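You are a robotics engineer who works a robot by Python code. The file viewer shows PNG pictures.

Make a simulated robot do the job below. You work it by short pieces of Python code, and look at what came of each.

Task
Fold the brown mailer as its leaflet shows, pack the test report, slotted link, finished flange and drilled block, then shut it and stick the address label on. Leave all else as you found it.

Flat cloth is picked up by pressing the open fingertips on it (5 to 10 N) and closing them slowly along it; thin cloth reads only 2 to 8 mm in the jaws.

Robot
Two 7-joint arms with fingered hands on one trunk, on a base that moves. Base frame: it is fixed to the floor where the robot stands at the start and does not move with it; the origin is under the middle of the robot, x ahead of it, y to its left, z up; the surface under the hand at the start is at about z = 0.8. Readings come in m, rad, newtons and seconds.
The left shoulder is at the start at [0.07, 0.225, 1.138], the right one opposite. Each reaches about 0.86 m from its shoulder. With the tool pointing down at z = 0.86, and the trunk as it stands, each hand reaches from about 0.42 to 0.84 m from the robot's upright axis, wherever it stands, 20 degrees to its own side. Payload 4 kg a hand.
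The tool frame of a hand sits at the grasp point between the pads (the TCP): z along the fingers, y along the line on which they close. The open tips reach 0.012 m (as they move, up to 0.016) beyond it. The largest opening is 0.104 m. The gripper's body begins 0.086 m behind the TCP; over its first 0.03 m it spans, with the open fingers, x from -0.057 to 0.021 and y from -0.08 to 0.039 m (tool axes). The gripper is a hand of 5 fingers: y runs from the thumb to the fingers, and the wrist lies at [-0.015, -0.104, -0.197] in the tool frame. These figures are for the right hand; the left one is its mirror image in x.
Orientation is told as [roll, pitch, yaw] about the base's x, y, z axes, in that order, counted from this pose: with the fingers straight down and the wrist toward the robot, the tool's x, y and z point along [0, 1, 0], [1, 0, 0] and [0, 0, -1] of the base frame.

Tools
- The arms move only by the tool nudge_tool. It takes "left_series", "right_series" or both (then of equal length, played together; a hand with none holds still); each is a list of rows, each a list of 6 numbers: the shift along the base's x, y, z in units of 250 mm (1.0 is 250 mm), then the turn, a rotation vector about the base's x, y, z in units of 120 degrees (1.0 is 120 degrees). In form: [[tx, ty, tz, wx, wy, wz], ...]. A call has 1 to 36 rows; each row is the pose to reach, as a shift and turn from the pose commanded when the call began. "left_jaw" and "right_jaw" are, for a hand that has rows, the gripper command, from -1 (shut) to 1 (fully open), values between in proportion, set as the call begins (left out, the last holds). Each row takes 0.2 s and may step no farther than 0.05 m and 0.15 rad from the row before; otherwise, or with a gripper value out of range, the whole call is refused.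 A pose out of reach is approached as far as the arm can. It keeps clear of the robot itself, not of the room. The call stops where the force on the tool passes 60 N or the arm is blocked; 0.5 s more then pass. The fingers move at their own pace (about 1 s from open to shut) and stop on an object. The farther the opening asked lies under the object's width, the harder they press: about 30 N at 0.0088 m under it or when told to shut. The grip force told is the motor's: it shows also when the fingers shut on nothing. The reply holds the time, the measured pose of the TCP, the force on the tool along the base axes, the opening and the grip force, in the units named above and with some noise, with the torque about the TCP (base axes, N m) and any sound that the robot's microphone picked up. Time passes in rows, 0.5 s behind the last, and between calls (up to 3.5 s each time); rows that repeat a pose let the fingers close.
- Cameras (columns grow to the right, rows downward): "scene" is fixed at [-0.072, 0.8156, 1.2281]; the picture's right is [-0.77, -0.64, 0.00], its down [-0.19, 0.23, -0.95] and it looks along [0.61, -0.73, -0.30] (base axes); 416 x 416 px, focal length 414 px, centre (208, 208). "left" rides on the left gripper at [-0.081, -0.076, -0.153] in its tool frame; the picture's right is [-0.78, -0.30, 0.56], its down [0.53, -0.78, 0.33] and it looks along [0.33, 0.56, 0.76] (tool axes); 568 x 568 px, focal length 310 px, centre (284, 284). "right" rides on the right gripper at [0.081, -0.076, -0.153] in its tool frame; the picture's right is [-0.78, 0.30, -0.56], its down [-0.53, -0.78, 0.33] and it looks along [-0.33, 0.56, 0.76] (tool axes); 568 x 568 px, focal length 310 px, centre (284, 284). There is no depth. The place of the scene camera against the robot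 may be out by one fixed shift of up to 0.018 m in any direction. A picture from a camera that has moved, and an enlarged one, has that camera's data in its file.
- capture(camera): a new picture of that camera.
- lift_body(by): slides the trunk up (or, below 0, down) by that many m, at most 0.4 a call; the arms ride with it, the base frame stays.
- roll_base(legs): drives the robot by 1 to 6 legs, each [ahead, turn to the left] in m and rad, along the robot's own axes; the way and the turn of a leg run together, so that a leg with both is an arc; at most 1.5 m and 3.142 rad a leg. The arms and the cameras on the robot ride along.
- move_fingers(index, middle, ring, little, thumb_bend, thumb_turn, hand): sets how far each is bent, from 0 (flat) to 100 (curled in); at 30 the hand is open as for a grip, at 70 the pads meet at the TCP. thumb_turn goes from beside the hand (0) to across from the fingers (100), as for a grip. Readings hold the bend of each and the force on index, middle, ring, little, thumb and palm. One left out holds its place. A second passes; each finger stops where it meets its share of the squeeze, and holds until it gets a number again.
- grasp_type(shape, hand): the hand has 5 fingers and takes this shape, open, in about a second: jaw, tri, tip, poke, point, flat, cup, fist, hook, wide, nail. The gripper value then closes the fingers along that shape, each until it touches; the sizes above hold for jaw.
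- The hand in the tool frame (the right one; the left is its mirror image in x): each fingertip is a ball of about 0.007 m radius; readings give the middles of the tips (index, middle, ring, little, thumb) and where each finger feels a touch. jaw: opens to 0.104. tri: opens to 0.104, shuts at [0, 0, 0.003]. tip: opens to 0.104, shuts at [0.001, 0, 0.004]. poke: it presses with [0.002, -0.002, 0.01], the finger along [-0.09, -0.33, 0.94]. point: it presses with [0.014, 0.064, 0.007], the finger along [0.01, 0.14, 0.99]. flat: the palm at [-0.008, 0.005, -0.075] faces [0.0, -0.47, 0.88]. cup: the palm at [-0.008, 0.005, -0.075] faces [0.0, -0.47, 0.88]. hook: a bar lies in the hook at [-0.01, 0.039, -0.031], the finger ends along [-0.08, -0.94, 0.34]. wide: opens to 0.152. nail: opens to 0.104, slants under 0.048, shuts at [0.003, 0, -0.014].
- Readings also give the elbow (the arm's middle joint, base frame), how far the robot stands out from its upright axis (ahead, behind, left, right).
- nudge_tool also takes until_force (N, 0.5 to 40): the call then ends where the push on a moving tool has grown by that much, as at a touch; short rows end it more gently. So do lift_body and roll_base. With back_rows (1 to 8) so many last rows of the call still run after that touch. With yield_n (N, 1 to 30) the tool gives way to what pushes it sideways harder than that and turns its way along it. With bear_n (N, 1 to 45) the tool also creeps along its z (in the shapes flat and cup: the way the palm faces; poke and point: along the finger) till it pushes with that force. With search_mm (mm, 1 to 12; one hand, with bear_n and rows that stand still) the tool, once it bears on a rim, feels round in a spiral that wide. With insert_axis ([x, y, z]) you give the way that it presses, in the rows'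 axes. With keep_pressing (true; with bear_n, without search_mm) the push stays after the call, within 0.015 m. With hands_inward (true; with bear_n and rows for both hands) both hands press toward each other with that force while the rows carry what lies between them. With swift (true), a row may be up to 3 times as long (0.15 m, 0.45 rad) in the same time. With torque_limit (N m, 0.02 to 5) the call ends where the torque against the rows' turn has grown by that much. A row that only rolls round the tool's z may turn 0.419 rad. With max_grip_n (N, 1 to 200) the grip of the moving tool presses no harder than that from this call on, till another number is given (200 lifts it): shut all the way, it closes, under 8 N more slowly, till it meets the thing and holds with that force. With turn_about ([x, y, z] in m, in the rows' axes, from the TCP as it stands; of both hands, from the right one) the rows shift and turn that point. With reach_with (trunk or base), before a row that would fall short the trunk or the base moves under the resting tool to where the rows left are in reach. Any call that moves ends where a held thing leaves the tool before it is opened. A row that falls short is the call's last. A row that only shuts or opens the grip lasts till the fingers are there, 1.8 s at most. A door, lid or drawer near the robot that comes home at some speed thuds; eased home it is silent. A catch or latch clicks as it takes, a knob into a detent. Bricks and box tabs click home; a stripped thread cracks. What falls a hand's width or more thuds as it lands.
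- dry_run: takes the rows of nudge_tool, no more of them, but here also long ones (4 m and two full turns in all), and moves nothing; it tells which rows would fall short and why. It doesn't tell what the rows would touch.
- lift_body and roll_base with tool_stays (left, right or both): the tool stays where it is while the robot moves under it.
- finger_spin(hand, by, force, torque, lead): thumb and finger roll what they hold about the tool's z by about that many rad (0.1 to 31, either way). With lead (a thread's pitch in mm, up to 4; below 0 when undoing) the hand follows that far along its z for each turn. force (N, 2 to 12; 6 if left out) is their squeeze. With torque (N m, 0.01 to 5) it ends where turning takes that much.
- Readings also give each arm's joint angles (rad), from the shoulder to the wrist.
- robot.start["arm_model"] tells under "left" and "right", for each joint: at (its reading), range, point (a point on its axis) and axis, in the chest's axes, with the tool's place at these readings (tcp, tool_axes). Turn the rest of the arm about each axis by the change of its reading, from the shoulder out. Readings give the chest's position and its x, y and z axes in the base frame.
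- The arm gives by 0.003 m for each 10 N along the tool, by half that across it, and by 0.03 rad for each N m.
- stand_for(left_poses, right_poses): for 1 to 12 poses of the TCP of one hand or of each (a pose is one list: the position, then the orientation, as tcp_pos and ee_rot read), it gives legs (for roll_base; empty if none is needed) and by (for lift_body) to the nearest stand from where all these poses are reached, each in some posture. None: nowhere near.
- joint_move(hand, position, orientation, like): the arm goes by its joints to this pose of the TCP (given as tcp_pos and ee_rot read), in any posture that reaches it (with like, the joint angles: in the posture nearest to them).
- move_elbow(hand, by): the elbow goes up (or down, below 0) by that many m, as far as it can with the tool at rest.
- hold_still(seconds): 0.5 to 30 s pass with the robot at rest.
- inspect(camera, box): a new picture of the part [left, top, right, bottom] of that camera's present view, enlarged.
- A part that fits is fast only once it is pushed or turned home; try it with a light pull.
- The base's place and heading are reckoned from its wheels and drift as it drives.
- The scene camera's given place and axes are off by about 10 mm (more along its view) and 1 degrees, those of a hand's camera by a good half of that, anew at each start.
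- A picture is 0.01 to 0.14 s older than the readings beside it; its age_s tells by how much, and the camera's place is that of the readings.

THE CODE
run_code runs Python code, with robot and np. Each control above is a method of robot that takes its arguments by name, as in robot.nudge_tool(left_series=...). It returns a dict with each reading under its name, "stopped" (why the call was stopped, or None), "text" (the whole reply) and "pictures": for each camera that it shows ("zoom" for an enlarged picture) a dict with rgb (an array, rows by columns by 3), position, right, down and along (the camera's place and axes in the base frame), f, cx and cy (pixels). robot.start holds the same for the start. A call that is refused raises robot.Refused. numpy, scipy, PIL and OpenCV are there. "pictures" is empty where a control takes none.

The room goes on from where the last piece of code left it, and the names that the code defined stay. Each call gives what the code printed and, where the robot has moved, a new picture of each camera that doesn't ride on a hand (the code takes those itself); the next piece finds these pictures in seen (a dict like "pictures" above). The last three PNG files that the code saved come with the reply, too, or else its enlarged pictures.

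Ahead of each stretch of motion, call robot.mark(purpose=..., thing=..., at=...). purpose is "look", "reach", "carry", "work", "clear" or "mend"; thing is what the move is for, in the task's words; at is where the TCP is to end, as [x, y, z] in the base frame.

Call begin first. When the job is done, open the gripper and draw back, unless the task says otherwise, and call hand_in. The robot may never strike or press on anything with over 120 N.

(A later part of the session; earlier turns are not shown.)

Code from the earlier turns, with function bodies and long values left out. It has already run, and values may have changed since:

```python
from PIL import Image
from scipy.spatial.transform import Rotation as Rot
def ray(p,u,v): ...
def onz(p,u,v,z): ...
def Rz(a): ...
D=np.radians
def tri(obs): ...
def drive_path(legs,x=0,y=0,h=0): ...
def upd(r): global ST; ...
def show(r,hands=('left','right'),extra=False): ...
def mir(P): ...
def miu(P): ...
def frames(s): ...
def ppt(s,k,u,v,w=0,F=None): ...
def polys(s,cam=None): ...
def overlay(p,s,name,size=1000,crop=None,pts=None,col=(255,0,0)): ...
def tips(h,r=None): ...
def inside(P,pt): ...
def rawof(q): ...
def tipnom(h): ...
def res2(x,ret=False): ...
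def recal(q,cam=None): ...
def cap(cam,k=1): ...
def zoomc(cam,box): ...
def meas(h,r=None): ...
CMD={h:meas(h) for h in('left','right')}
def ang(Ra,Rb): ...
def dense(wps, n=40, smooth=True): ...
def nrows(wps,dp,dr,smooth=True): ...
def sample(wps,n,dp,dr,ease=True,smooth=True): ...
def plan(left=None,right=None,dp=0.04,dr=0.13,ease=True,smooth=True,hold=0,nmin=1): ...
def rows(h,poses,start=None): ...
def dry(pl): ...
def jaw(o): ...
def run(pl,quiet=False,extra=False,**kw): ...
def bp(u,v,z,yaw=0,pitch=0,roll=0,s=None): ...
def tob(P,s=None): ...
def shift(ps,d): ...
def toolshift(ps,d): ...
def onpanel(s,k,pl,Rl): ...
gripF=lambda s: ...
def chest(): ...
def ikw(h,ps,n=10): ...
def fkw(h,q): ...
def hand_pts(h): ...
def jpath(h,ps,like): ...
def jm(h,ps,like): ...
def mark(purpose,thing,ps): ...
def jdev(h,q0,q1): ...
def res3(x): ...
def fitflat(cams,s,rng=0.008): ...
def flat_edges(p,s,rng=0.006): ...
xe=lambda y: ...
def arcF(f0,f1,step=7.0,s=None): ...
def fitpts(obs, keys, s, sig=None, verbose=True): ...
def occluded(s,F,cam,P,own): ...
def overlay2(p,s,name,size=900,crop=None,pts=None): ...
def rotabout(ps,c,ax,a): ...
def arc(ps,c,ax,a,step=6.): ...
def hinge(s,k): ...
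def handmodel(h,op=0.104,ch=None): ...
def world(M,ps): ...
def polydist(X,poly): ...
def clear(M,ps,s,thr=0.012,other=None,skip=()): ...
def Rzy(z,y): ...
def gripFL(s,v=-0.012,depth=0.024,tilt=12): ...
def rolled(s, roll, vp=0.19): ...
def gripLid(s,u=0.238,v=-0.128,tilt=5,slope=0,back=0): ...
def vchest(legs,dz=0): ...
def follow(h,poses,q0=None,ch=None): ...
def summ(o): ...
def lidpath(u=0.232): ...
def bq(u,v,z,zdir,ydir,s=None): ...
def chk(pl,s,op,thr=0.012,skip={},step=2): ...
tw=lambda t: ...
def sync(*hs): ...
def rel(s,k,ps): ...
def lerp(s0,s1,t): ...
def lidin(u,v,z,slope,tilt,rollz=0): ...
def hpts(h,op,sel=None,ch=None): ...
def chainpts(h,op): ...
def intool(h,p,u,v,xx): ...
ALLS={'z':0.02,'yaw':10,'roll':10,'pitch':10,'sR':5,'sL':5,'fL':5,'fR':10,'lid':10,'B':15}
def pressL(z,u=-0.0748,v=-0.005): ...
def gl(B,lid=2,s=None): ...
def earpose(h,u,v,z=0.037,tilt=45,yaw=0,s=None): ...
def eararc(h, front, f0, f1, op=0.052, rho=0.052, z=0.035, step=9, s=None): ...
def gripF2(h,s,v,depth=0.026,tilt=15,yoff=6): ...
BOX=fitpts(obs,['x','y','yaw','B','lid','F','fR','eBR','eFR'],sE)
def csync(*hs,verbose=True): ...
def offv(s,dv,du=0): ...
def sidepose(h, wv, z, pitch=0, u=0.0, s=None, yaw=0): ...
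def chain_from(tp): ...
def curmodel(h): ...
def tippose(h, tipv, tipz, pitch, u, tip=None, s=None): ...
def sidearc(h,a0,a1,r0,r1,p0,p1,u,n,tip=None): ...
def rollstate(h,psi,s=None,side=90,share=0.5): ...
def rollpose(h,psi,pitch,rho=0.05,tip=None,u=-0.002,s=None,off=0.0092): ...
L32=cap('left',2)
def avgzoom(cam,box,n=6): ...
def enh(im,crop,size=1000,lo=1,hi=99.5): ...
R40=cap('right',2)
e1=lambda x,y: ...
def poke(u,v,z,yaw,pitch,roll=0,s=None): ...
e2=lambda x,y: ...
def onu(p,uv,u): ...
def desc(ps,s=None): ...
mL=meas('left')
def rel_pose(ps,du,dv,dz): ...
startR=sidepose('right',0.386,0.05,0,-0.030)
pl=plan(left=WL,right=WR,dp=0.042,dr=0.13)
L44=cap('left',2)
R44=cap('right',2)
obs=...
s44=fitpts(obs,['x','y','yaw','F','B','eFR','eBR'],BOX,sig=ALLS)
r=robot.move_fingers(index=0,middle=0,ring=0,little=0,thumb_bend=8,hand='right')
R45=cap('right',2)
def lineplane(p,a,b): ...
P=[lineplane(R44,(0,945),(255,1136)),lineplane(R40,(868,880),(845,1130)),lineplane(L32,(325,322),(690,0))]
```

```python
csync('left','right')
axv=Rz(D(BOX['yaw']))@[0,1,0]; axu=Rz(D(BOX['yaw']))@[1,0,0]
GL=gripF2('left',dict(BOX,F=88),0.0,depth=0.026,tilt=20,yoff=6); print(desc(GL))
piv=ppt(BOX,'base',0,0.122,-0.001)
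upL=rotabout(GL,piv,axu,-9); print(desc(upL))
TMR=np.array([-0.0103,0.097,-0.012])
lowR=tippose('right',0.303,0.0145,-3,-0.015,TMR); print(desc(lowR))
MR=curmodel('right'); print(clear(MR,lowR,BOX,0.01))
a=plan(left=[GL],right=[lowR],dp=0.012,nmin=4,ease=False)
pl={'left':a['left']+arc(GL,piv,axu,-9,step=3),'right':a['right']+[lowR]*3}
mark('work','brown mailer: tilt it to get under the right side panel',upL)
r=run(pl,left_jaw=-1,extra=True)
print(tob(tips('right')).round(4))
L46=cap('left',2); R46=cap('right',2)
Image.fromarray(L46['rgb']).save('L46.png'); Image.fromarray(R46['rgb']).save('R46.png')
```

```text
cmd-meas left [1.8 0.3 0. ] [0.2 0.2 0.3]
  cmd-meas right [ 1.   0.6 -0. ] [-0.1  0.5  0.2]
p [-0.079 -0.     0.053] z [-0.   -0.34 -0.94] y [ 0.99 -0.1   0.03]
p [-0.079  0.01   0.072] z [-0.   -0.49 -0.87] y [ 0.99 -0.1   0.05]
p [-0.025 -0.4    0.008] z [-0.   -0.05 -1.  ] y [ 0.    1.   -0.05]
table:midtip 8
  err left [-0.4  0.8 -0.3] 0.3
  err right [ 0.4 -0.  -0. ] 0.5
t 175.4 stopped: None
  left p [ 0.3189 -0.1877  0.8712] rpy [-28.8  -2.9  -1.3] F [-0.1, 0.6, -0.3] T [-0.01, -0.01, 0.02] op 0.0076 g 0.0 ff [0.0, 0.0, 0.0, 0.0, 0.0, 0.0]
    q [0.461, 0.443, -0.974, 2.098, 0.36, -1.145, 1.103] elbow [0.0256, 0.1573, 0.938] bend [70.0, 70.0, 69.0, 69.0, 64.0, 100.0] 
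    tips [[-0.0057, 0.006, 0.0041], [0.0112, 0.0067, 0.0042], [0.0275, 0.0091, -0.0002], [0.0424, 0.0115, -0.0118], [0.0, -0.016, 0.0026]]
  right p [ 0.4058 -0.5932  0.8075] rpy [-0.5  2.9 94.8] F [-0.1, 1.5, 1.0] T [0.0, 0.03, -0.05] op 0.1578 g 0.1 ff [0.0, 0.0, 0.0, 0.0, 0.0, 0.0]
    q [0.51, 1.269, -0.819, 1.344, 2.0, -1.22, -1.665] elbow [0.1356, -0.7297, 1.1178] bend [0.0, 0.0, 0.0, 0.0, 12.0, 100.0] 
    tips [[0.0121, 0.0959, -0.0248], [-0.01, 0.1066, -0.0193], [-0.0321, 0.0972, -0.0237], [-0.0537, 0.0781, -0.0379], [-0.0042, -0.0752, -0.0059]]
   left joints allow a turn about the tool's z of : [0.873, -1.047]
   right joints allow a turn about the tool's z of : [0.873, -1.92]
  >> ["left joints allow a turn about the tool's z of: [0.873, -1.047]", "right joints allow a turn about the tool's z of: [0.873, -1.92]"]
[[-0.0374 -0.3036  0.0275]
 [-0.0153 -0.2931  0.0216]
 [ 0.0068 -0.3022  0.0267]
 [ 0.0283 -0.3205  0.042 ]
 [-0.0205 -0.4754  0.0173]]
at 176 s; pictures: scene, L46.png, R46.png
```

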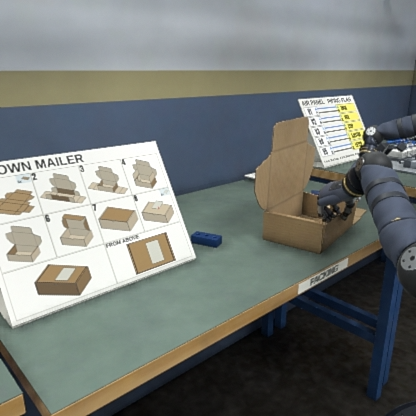

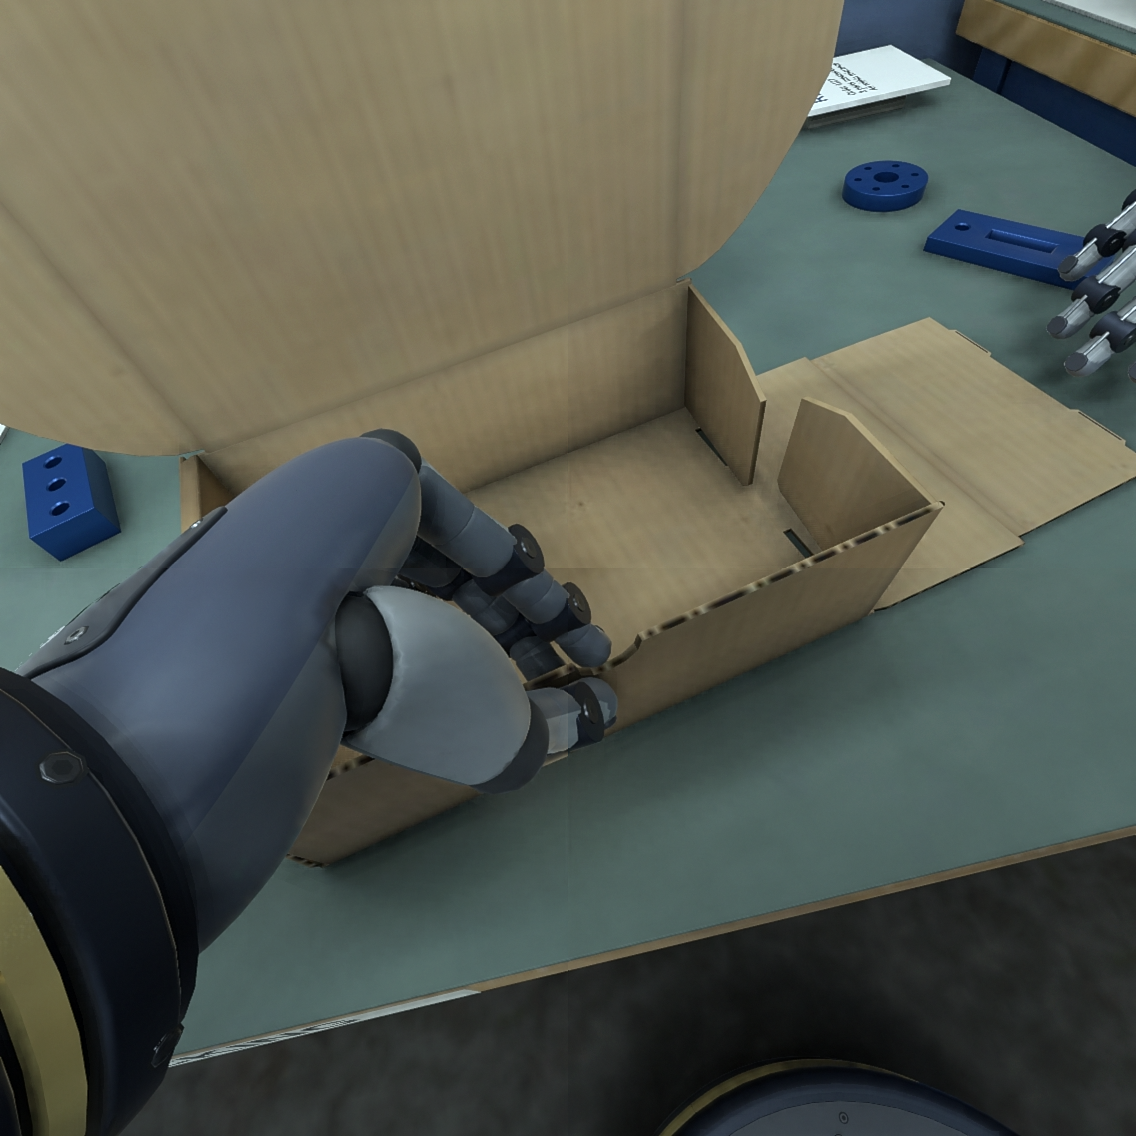

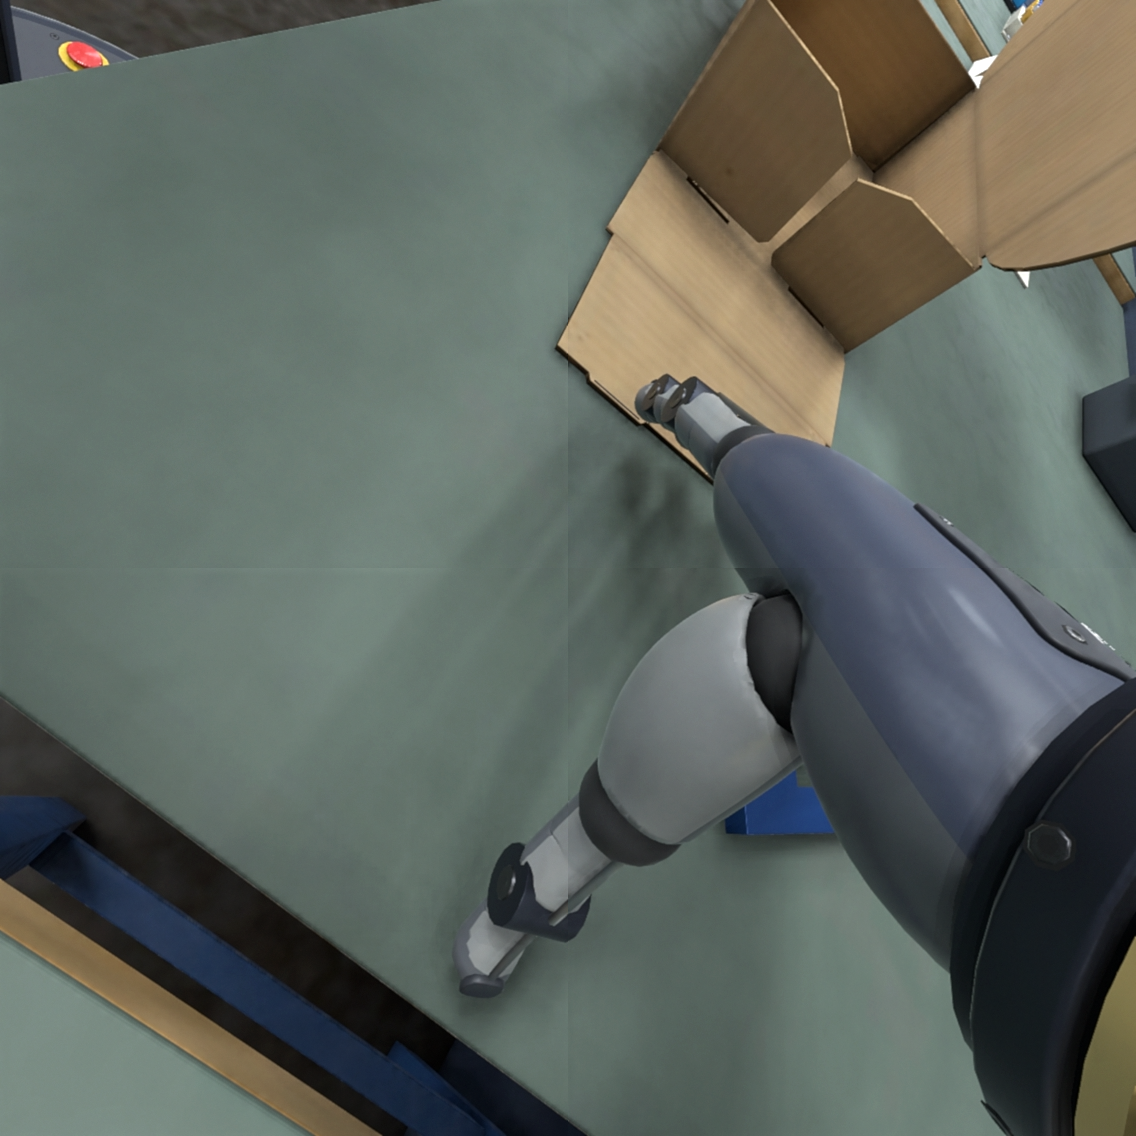

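```python
GL=gripF2('left',dict(BOX,F=87),0.0,depth=0.030,tilt=20,yoff=6)
mark('mend','brown mailer: front wall',GL)
TMR=np.array([-0.01,0.1066,-0.0193])
lowR=tippose('right',0.301,0.0135,-6,-0.015,TMR); print(desc(lowR))
pl=plan(left=[GL],dp=0.012,nmin=2,ease=False); pl['left']=[CMD['left']]+pl['left']
r=run(pl,left_jaw=-0.6,extra=True)
```

```text
p [-0.025 -0.409  0.005] z [-0.   -0.1  -0.99] y [ 0.    0.99 -0.1 ]
  err left [ 0.2 -0.5  0.4] 0.3
t 177.6 stopped: None
  left p [ 0.3196 -0.1988  0.8494] rpy [-20.2  -2.9  -1.7] F [-0.6, -0.4, -0.7] T [0.01, 0.02, 0.03] op 0.0292 g 0.0 ff [0.0, 0.0, 0.1, 0.0, 0.0, 0.0]
    q [0.485, 0.361, -1.056, 2.049, 0.225, -1.267, 1.089] elbow [0.0416, 0.1325, 0.931] bend [58.0, 59.0, 59.0, 58.0, 59.0, 100.0] 
    tips [[-0.0061, 0.022, 0.0041], [0.0107, 0.0215, 0.0037], [0.0281, 0.0224, 0.0], [0.0419, 0.025, -0.0121], [0.0, -0.0226, 0.0028]]
   left joints allow a turn about the tool's z of : [1.047, -1.047]
  >> ["left joints allow a turn about the tool's z of: [1.047, -1.047]"]
at 178 s; pictures: scene
```

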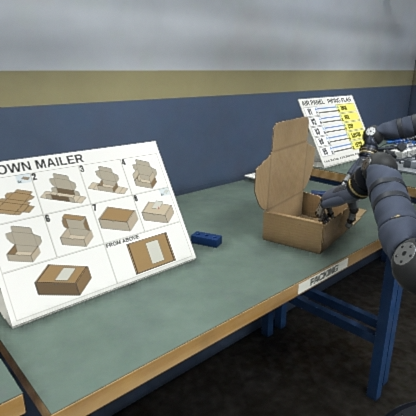

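```python
mark('work','brown mailer: tilt it to get under the right side panel',rotabout(GL,piv,axu,-9))
r=run({'left':[GL]},left_jaw=-1,max_grip_n=200,extra=True)
if r['left_gripper_force']>10:
    pl={'left':arc(GL,piv,axu,-9,step=3),'right':plan(right=[lowR],nmin=3,ease=False)['right']}
    r=run(pl,extra=True)
    print(tob(tips('right')).round(4))
L47=cap('left',2); R47=cap('right',2)
Image.fromarray(L47['rgb']).save('L47.png'); Image.fromarray(R47['rgb']).save('R47.png')
```

```text
err left [-0.1 -0.2  0.5] 0.4
t 179.3 stopped: None
  left p [ 0.3193 -0.1985  0.8495] rpy [-20.2  -2.9  -1.7] F [-0.2, 0.2, 0.2] T [0.05, -0.03, -0.02] op 0.0003 g 29.5 ff [9.7, 1.6, 2.1, 0.1, 13.7, 0.1]
    q [0.485, 0.361, -1.056, 2.049, 0.227, -1.267, 1.089] elbow [0.0416, 0.1325, 0.931] bend [70.0, 71.0, 71.0, 72.0, 69.0, 100.0] 
    tips [[-0.0062, 0.0048, 0.0034], [0.0111, 0.0053, 0.0023], [0.0281, 0.0027, 0.0004], [0.0434, 0.0029, -0.0129], [0.0003, -0.0079, 0.0023]]
   left_touch : [[-0.0067, 0.0002, 0.0046], [0.0106, 0.0007, 0.0028], [0.0283, -0.0013, 0.002], None, [0.0, -0.0033, 0.002]]
   left joints allow a turn about the tool's z of : [1.047, -1.047]
  >> ["left joints allow a turn about the tool's z of: [1.047, -1.047]"]
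  err left [ 0.   0.  -0.7] 0.6
  err right [0.2 0.8 0. ] 0.6
t 180.6 stopped: None
  left p [ 0.3187 -0.1891  0.8668] rpy [-29.   -4.2  -1.3] F [1.1, -0.3, 0.0] T [0.08, -0.04, -0.11] op 0.0001 g 29.5 ff [16.0, 4.9, 5.4, 0.0, 26.2, 0.0]
    q [0.438, 0.447, -0.974, 2.1, 0.33, -1.117, 1.098] elbow [0.0236, 0.1569, 0.9318] bend [69.0, 71.0, 71.0, 72.0, 69.0, 100.0] 
    tips [[-0.0061, 0.006, 0.0049], [0.0106, 0.005, 0.002], [0.0283, 0.001, 0.0001], [0.0432, 0.0018, -0.0131], [-0.0015, -0.0072, 0.0025]]
  right p [ 0.4065 -0.6008  0.8054] rpy [-0.6  5.9 94.7] F [0.2, 0.2, -0.8] T [0.0, 0.03, 0.01] op 0.1578 g 0.0 ff [0.0, 0.0, 0.0, 0.0, 0.0, 0.1]
    q [0.518, 1.274, -0.827, 1.356, 1.948, -1.208, -1.639] elbow [0.1371, -0.7284, 1.1163] bend [0.0, 0.0, 0.0, 1.0, 12.0, 100.0] 
    tips [[0.0121, 0.0959, -0.0248], [-0.01, 0.1066, -0.0193], [-0.0321, 0.0972, -0.0237], [-0.0525, 0.0763, -0.0364], [-0.0042, -0.0752, -0.0059]]
   left_touch : [[-0.0058, 0.0022, 0.0052], [0.01, -0.0005, 0.0021], [0.028, -0.0036, 0.0], None, [0.0004, -0.0014, 0.0023]]
   left joints allow a turn about the tool's z of : [0.873, -1.047]
   right joints allow a turn about the tool's z of : [0.873, -1.92]
  >> ["left joints allow a turn about the tool's z of: [0.873, -1.047]", "right joints allow a turn about the tool's z of: [0.873, -1.92]"]
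[[-0.0372 -0.3103  0.0202]
 [-0.0151 -0.3002  0.0138]
 [ 0.007  -0.309   0.0194]
 [ 0.0272 -0.3285  0.0344]
 [-0.0206 -0.4824  0.0191]]
at 181 s; pictures: scene, L47.png, R47.png
```

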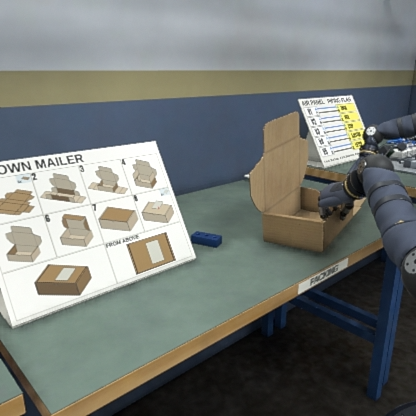

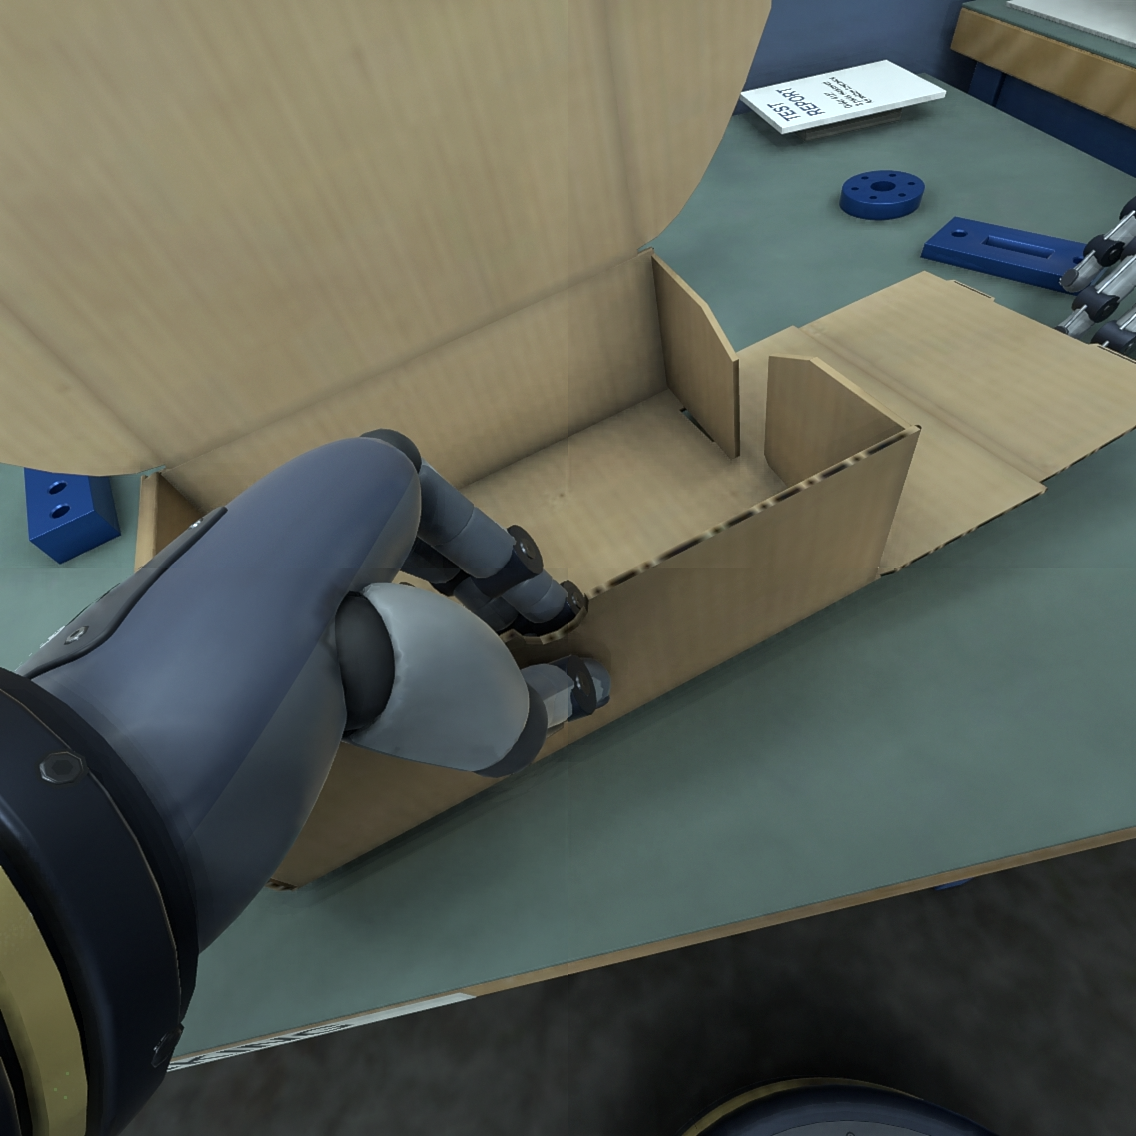

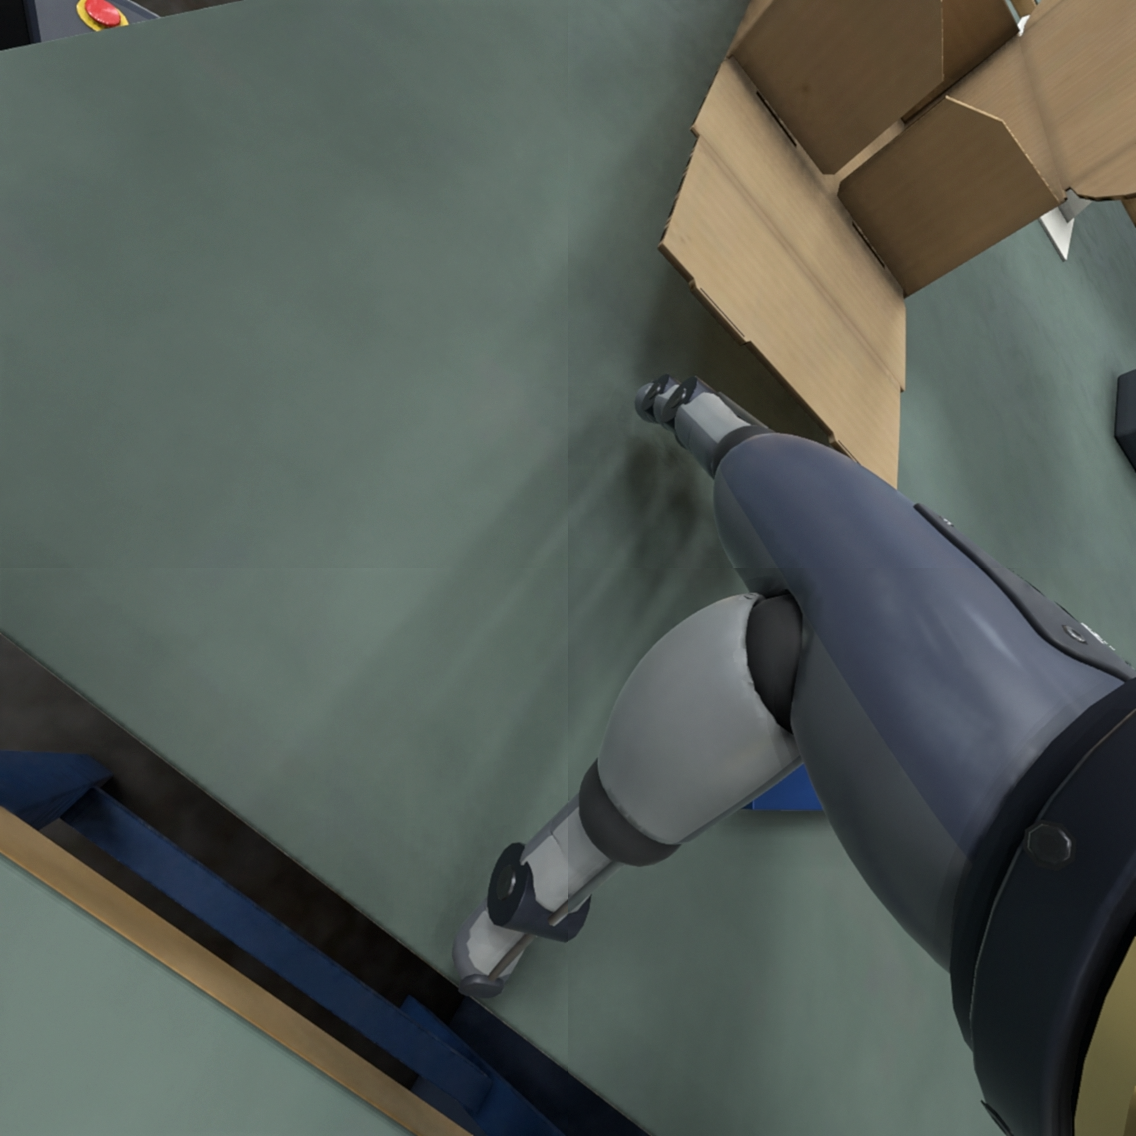

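```python
obs=[(L47,('iR',0.0732,-0.2839),(924,271)),(L47,('sR',0.0801,-0.2013),(795,326)),(L47,('sR',-0.0801,-0.2013),(1046,488)),(L47,('F',-0.1568,-0.1204),(919,428)),(L47,('B',0.1568,-0.1204),(652,250)),
(L47,('base',-0.0788,-0.122),(877,577)),(L47,('eBR',0.139,-0.1945),(737,361)),(L47,('eFR',-0.139,-0.1945),(769,356)),(L47,('base',-0.0788,0.122,-0.001),(295,888)),
(R47,('iR',-0.0732,-0.2839),(661,247)),(R47,('sR',-0.0801,-0.2013),(693,130)),(R47,('sR',0.0801,-0.2013),(904,389)),(R47,('base',-0.0788,-0.122),(726,57)),(R47,('base',0.0788,-0.122),(905,296)),(R47,('B',0.1568,-0.1204),(1065,200)),
(R47,('eBR',0.139,-0.1945),(946,96)),(R47,('eFR',-0.139,-0.1945),(943,79))]
s47=fitpts(obs,['x','y','z','yaw','roll','pitch','F','B','eFR','eBR','sR','iR'],rolled(BOX,-6,0.122),sig=dict(ALLS,z=0.02,roll=8,pitch=8,iR=3))
for u in (-0.073,-0.015,0.03,0.073): print(u,tob(ppt(s47,'iR',u,-0.2839,-0.0011)).round(4))
print('pivot',tob(ppt(s47,'base',0,0.122)).round(4))
MR=curmodel('right')
for tv in (0.29,0.28,0.27,0.26,0.25):
    P=tippose('right',tv,0.013,-3,-0.008,TMR); print(tv,clear(MR,P,s47,0.008))
```

```text
{'x': 0.3946, 'y': -0.1861, 'z': 0.8155, 'yaw': 5.9, 'roll': -4.7, 'pitch': 3.3, 'F': 88.4, 'B': 90.9, 'eFR': 87.3, 'eBR': 93.6, 'sR': 0.2, 'iR': -0.1} res mm [0.5 1.2 1.2 0.2 0.8 0.7 0.6 0.2 1.6 0.3 1.1 1.2 1.8 3.  1.4 0.5 1.1]
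-0.073 [-0.0684 -0.2785  0.0422]
-0.015 [-0.0105 -0.2772  0.0389]
0.03 [ 0.0344 -0.2761  0.0363]
0.073 [ 0.0773 -0.2752  0.0338]
pivot [-0.0067  0.1276  0.0056]
0.29 table:thumbtip 2
0.28 table:thumbtip 2
0.27 table:thumbtip 2, iR:idx2 0
0.26 table:thumbtip 2, iR:idx1 -7
0.25 table:thumbtip 2, iR:idx1 -10
at 181 s; pictures: none, as the robot has not moved
```

```python
cBL=ppt(s47,'base',0.0788,0.122); yw=5.8
cen=cBL-Rz(D(yw))@[0.0788,0.122,0]
BOX.update(x=cen[0],y=cen[1],yaw=yw,F=88.5,B=90.9,eFR=87,eBR=93.6); print(cen)
holdL=shift(GL,[0,0,-0.003])
r_in=[tippose('right',0.285,0.0135,-6,-0.008,TMR),tippose('right',0.268,0.0145,-5.5,-0.008,TMR)]
r_up=sidearc('right',6,81,0.146,0.142,-5,8,-0.008,10,TMR)
l_in=[CMD['left']]*2
l_up=[rotabout(GL,piv,axu,-5),rotabout(GL,piv,axu,-1.5),holdL]+[holdL]*7
pl={'left':l_in+l_up,'right':r_in+r_up}
ss=[s47,s47]+[dict(BOX,sR=a+3.5) for a in np.linspace(6,81,11)[1:]]
chk(pl,ss,{'left':curmodel('left'),'right':MR},thr=0.006,skip={'left':('F',)},step=1)
print([ (np.linalg.norm(b[0]-a[0])).round(3) for a,b in zip(pl['right'],pl['right'][1:])])
mark('work','brown mailer: right side wall up',r_up[-1])
r=run(pl,extra=True)
print(tob(tips('right')).round(4))
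L48=cap('left',2); R48=cap('right',2)
Image.fromarray(L48['rgb']).save('L48.png'); Image.fromarray(R48['rgb']).save('R48.png')
```

```text
[ 0.3937 -0.1865  0.801 ]
left 12 rows ('margin 0.42 err 0.0000 step 0.07', array([ 0.45,  0.44, -0.98,  2.09,  0.32, -1.12,  1.11]), array([ 0.55,  0.39, -1.13,  2.04,  0.23, -1.25,  1.17]))
   right 1 iR:ring2 -6
   right 2 iR:mid2 -8
   right 3 iR:idx2 -8
   right 4 iR:idx2 -5
   right 5 iR:idx2 -2
   right 6 iR:midtip 1
   right 7 iR:midtip 1
   right 8 iR:midtip 1
   right 9 iR:midtip 1
   right 10 iR:midtip 1
   right 11 iR:midtip 1
right 12 rows ('margin 0.66 err 0.0000 step 0.05', array([ 0.54,  1.21, -0.79,  1.35,  1.87, -1.25, -1.59]), array([ 0.49,  1.12, -0.52,  1.68,  1.9 , -1.31, -1.22]))
[np.float64(0.017), np.float64(0.018), np.float64(0.017), np.float64(0.017), np.float64(0.017), np.float64(0.017), np.float64(0.018), np.float64(0.018), np.float64(0.018), np.float64(0.019), np.float64(0.019)]
  err left [ 1.4 -0.6  3.7] 0.5
  err right [ 0.   0.8 -0.8] 0.7
t 183.7 stopped: None
  left p [ 0.3208 -0.1989  0.8497] rpy [-20.2  -3.3  -1.7] F [-0.9, 1.6, 6.9] T [-0.08, -0.06, 0.05] op 0.0001 g 30.3 ff [20.7, 4.0, 3.4, 0.0, 28.7, 0.0]
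    q [0.473, 0.36, -1.049, 2.044, 0.216, -1.253, 1.082] elbow [0.0391, 0.1294, 0.9323] bend [70.0, 71.0, 72.0, 72.0, 69.0, 100.0] 
    tips [[-0.0059, 0.0044, 0.0042], [0.0109, 0.0041, 0.0018], [0.0283, 0.0001, 0.0004], [0.0432, 0.0018, -0.0131], [-0.0015, -0.0072, 0.0025]]
  right p [ 0.4008 -0.4333  0.9064] rpy [-0.7 -7.9 95.7] F [-0.3, -0.3, -1.0] T [-0.01, 0.01, 0.0] op 0.1576 g 0.1 ff [0.1, 0.9, 0.1, 0.0, 0.0, 0.0]
    q [0.663, 1.218, -0.806, 1.693, 2.023, -1.173, -1.272] elbow [0.159, -0.716, 1.1162] bend [1.0, 7.0, 0.0, 1.0, 12.0, 100.0] 
    tips [[0.0114, 0.0961, -0.0241], [-0.0105, 0.0979, -0.0098], [-0.0321, 0.0972, -0.0237], [-0.0525, 0.0763, -0.0364], [-0.0042, -0.0752, -0.0059]]
   left_touch : [[-0.0065, 0.001, 0.0035], [0.0096, -0.0001, 0.002], [0.0266, -0.0046, 0.0], None, [-0.0001, -0.0025, 0.0024]]
   right_touch : [None, [-0.0066, 0.1046, -0.0072], None, None, None]
   left joints allow a turn about the tool's z of : [1.047, -1.047]
   right joints allow a turn about the tool's z of : [3.491, -2.269]
  >> ["left joints allow a turn about the tool's z of: [1.047, -1.047]", "right joints allow a turn about the tool's z of: [3.491, -2.269]"]
[[-0.0295 -0.1544  0.1434]
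 [-0.0074 -0.1507  0.1298]
 [ 0.014  -0.1533  0.1437]
 [ 0.0342 -0.1758  0.1537]
 [-0.0138 -0.3216  0.102 ]]
at 184 s; pictures: scene, L48.png, R48.png
```

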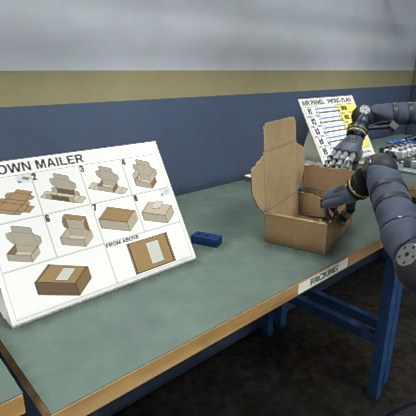

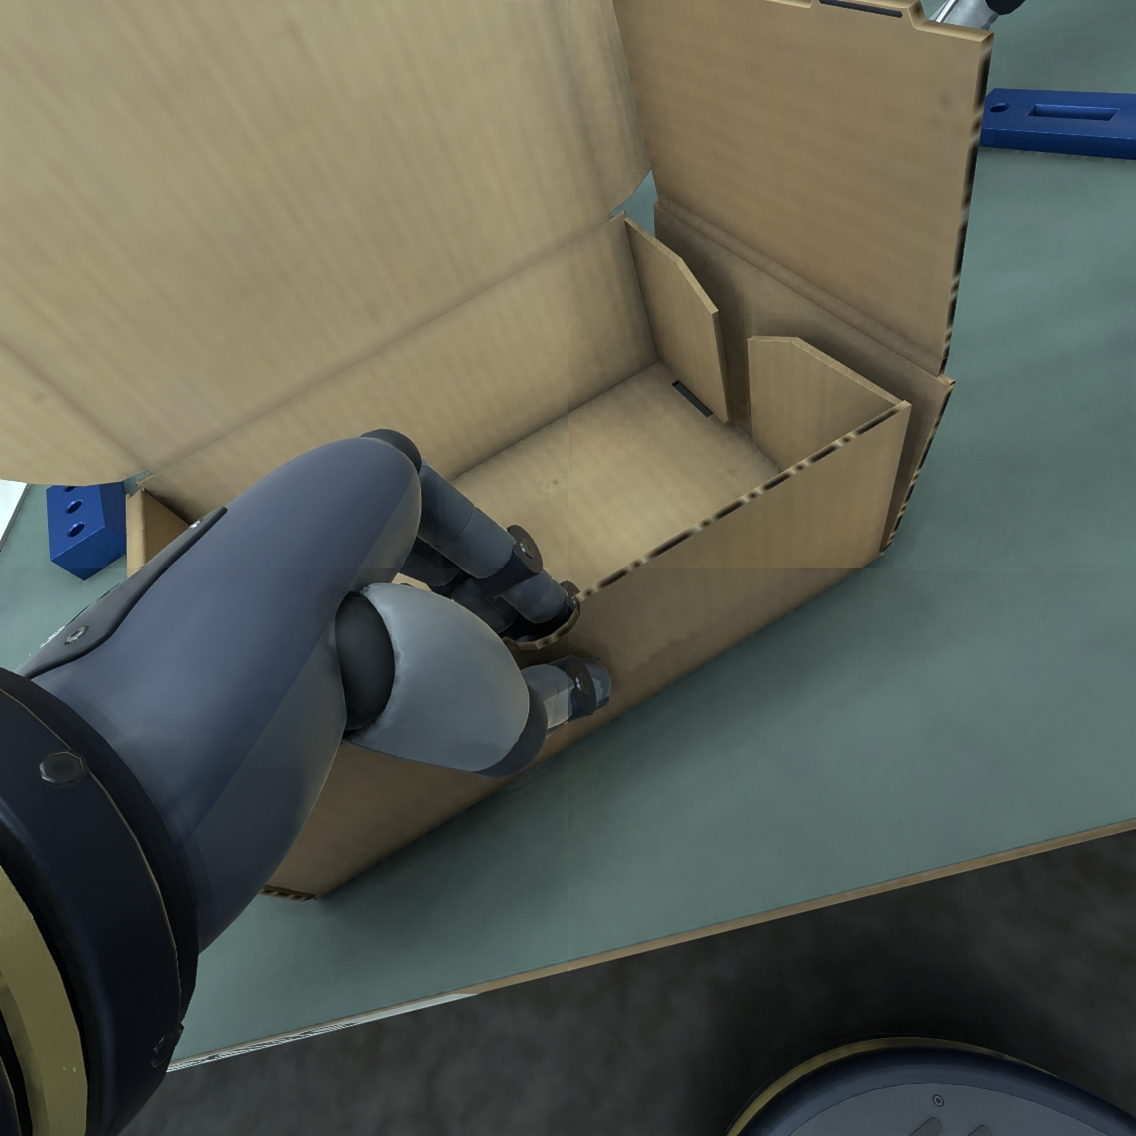

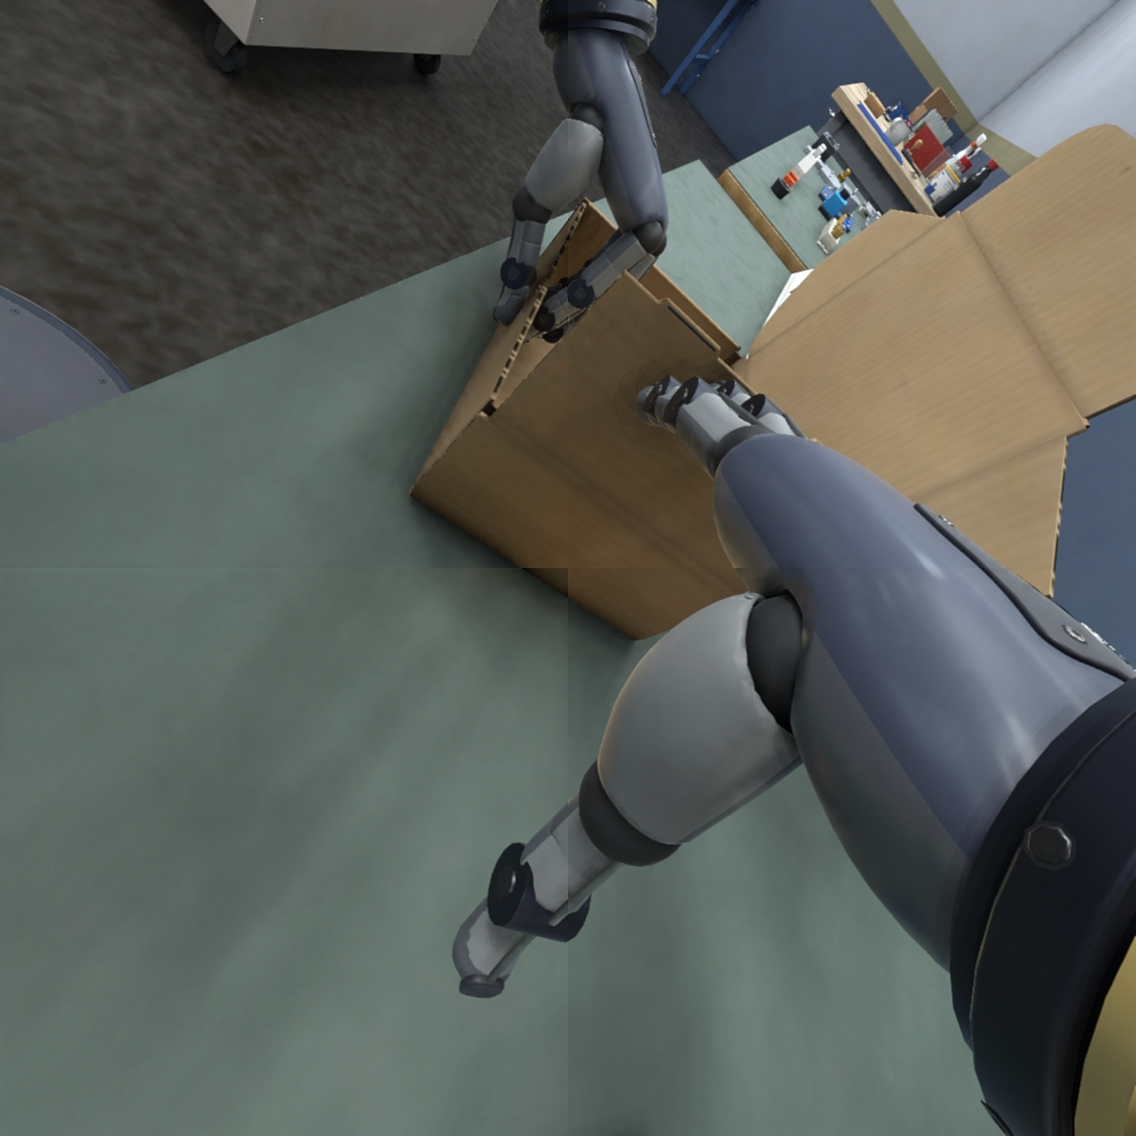

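```python
obs=[(L48,('iR',-0.0732,-0.2839),(988,38)),(L48,('sR',0.0801,-0.2013),(657,202)),(L48,('sR',-0.0801,-0.2013),(951,382)),(L48,('F',-0.1568,-0.1204),(909,404)),(L48,('B',0.1568,-0.1204),(624,215)),
(L48,('base',-0.0788,-0.122),(883,552)),(L48,('eBR',0.139,-0.1945),(716,313)),(L48,('eFR',-0.139,-0.1945),(750,340)),(L48,('base',-0.0788,0.122,-0.001),(322,899)),(L48,('base',0.0581,-0.1165),(675,383)),(L48,('base',0.0256,-0.1165),(710,415)),
(R48,('iR',-0.0732,-0.2839),(627,272)),(R48,('sR',-0.0801,-0.2013),(481,415)),(R48,('base',-0.0801,-0.122),(411,494)),(R48,('base',0.0801,-0.122),(637,640)),(R48,('F',-0.1568,0.1204),(585,203))]
s48=fitpts(obs,['x','y','yaw','F','B','eFR','eBR','sR','iR'],dict(BOX,sR=80,pR=2,iR=2),sig=dict(ALLS,iR=8)); BOX.update(s48)
print(desc(meas('left')),'|',desc(meas('right')))
TM=np.array([-0.011,0.046,0.004]); M77=handmodel('right',0.077)
SS=[];W=[]
for psi,pt in [(8,14),(30,18),(52,21),(74,23),(94,24)]:
    P,st=rollpose('right',psi,pt,rho=0.05,tip=TM,u=-0.002); W.append(P); SS.append(st); print(psi,desc(P),clear(M77,P,st,0.006,(curmodel('left'),CMD['left'])), '| left:',clear(curmodel('left'),CMD['left'],st,0.012,skip=('F',)))
```

```text
{'x': 0.3966, 'y': -0.1903, 'yaw': 8.3, 'F': 90.4, 'B': 84.5, 'eFR': 89.8, 'eBR': 93.6, 'sR': 82.6, 'iR': 12.3} res mm [0.3 1.3 0.9 0.8 0.9 1.8 0.1 0.2 1.2 1.2 1.8 0.9 1.4 2.1 2.2 1. ]
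p [-0.076  0.002  0.05 ] z [-0.01 -0.35 -0.94] y [ 0.98 -0.17  0.06] | p [-0.031 -0.241  0.106] z [ 0.02  0.14 -0.99] y [0.04 0.99 0.14]
8 p [-0.013 -0.169  0.131] z [ 0.    0.24 -0.97] y [0.   0.97 0.24] iR:mid2 -1 | left: 
30 p [-0.013 -0.148  0.124] z [ 0.    0.31 -0.95] y [0.   0.95 0.31] iR:midtip 1 | left: 
52 p [-0.013 -0.13   0.112] z [ 0.    0.36 -0.93] y [0.   0.93 0.36] iR:midtip 1 | left: 
74 p [-0.013 -0.116  0.094] z [ 0.    0.39 -0.92] y [0.   0.92 0.39] iR:midtip 1 | left: 
94 p [-0.013 -0.11   0.076] z [ 0.    0.41 -0.91] y [0.   0.91 0.41] iR:midtip 1 | left:
at 184 s; pictures: none, as the robot has not moved
```

```python
csync('left','right')
P0=CMD['right']; P1=W[0]
tr=[]
for t in (0.08,0.28,0.52,0.77):
    R_=Rot.from_rotvec(Rot.from_matrix(P1[1]@P0[1].T).as_rotvec()*t**1.5).as_matrix()@P0[1]
    p_=P0[0]+(P1[0]-P0[0])*t; p_[2]=P0[0][2]+(P1[0][2]-P0[0][2])*t**2
    tr.append((p_,R_))
RR=tr+W
holdL2=rel_pose(CMD['left'],-0.0025,0,0)
pl={'right':RR,'left':[rel_pose(CMD['left'],-0.0025*min(1,(i+1)/4),0,0) for i in range(len(RR))]}
mark('work','brown mailer: right inner side wall',W[-1])
r=run(pl,right_jaw=jaw(0.077),extra=True)
print(tob(tips('right')).round(4))
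L49=cap('left',2); R49=cap('right',2)
Image.fromarray(L49['rgb']).save('L49.png'); Image.fromarray(R49['rgb']).save('R49.png')
```

```text
cmd-meas left [-1.3  0.8 -3.4] [-0.5 -0.  -0.2]
  cmd-meas right [-1.3  3.1  3.5] [2.4 2.6 0.2]
  err right [ 0.8 -3.9 -2.8] 3.4
  err left [ 1.5 -1.1  2.5] 0.5
t 186.5 stopped: None
  right p [ 0.4005 -0.3051  0.8727] rpy [ -2.5 -21.6  98.6] F [1.0, -1.5, 0.7] T [0.1, 0.02, -0.03] op 0.0772 g 0.1 ff [0.8, 1.5, 0.0, 0.0, 0.0, 0.0]
    q [0.621, 0.944, -0.831, 1.635, 2.028, -1.021, -1.326] elbow [0.1901, -0.6629, 1.0491] bend [39.0, 40.0, 40.0, 43.0, 41.0, 99.0] 
    tips [[0.0063, 0.0467, 0.0045], [-0.0117, 0.0456, 0.0032], [-0.0276, 0.0466, 0.0007], [-0.0418, 0.0438, -0.0132], [-0.0005, -0.0469, 0.0028]]
  left p [ 0.3185 -0.1996  0.8488] rpy [-20.3  -3.5  -1.5] F [1.8, -1.1, 5.7] T [-0.05, -0.08, 0.05] op 0.0001 g 29.7 ff [21.5, 3.9, 4.0, 0.1, 27.2, 0.0]
    q [0.482, 0.367, -1.063, 2.053, 0.213, -1.257, 1.098] elbow [0.0415, 0.1346, 0.9355] bend [70.0, 71.0, 72.0, 72.0, 70.0, 100.0] 
    tips [[-0.0059, 0.0044, 0.0042], [0.0106, 0.0038, 0.0034], [0.0283, 0.0001, 0.0004], [0.0432, 0.0018, -0.0131], [-0.0015, -0.0072, 0.0025]]
   left_touch : [[-0.0062, 0.0017, 0.0036], [0.0101, -0.001, 0.0029], [0.0275, -0.004, 0.0001], None, [-0.0002, -0.0028, 0.0027]]
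   right_touch : [[0.0058, 0.044, 0.0101], [-0.0072, 0.0462, 0.0122], None, None, None]
   left joints allow a turn about the tool's z of : [1.047, -1.047]
   right joints allow a turn about the tool's z of : [0.698, -2.269]
  >> ["left joints allow a turn about the tool's z of: [1.047, -1.047]", "right joints allow a turn about the tool's z of: [0.698, -2.269]"]
[[-0.0191 -0.069   0.0855]
 [-0.0011 -0.0707  0.0871]
 [ 0.0146 -0.0709  0.0904]
 [ 0.0282 -0.0788  0.1029]
 [-0.012  -0.1568  0.0529]]
at 187 s; pictures: scene, L49.png, R49.png
```

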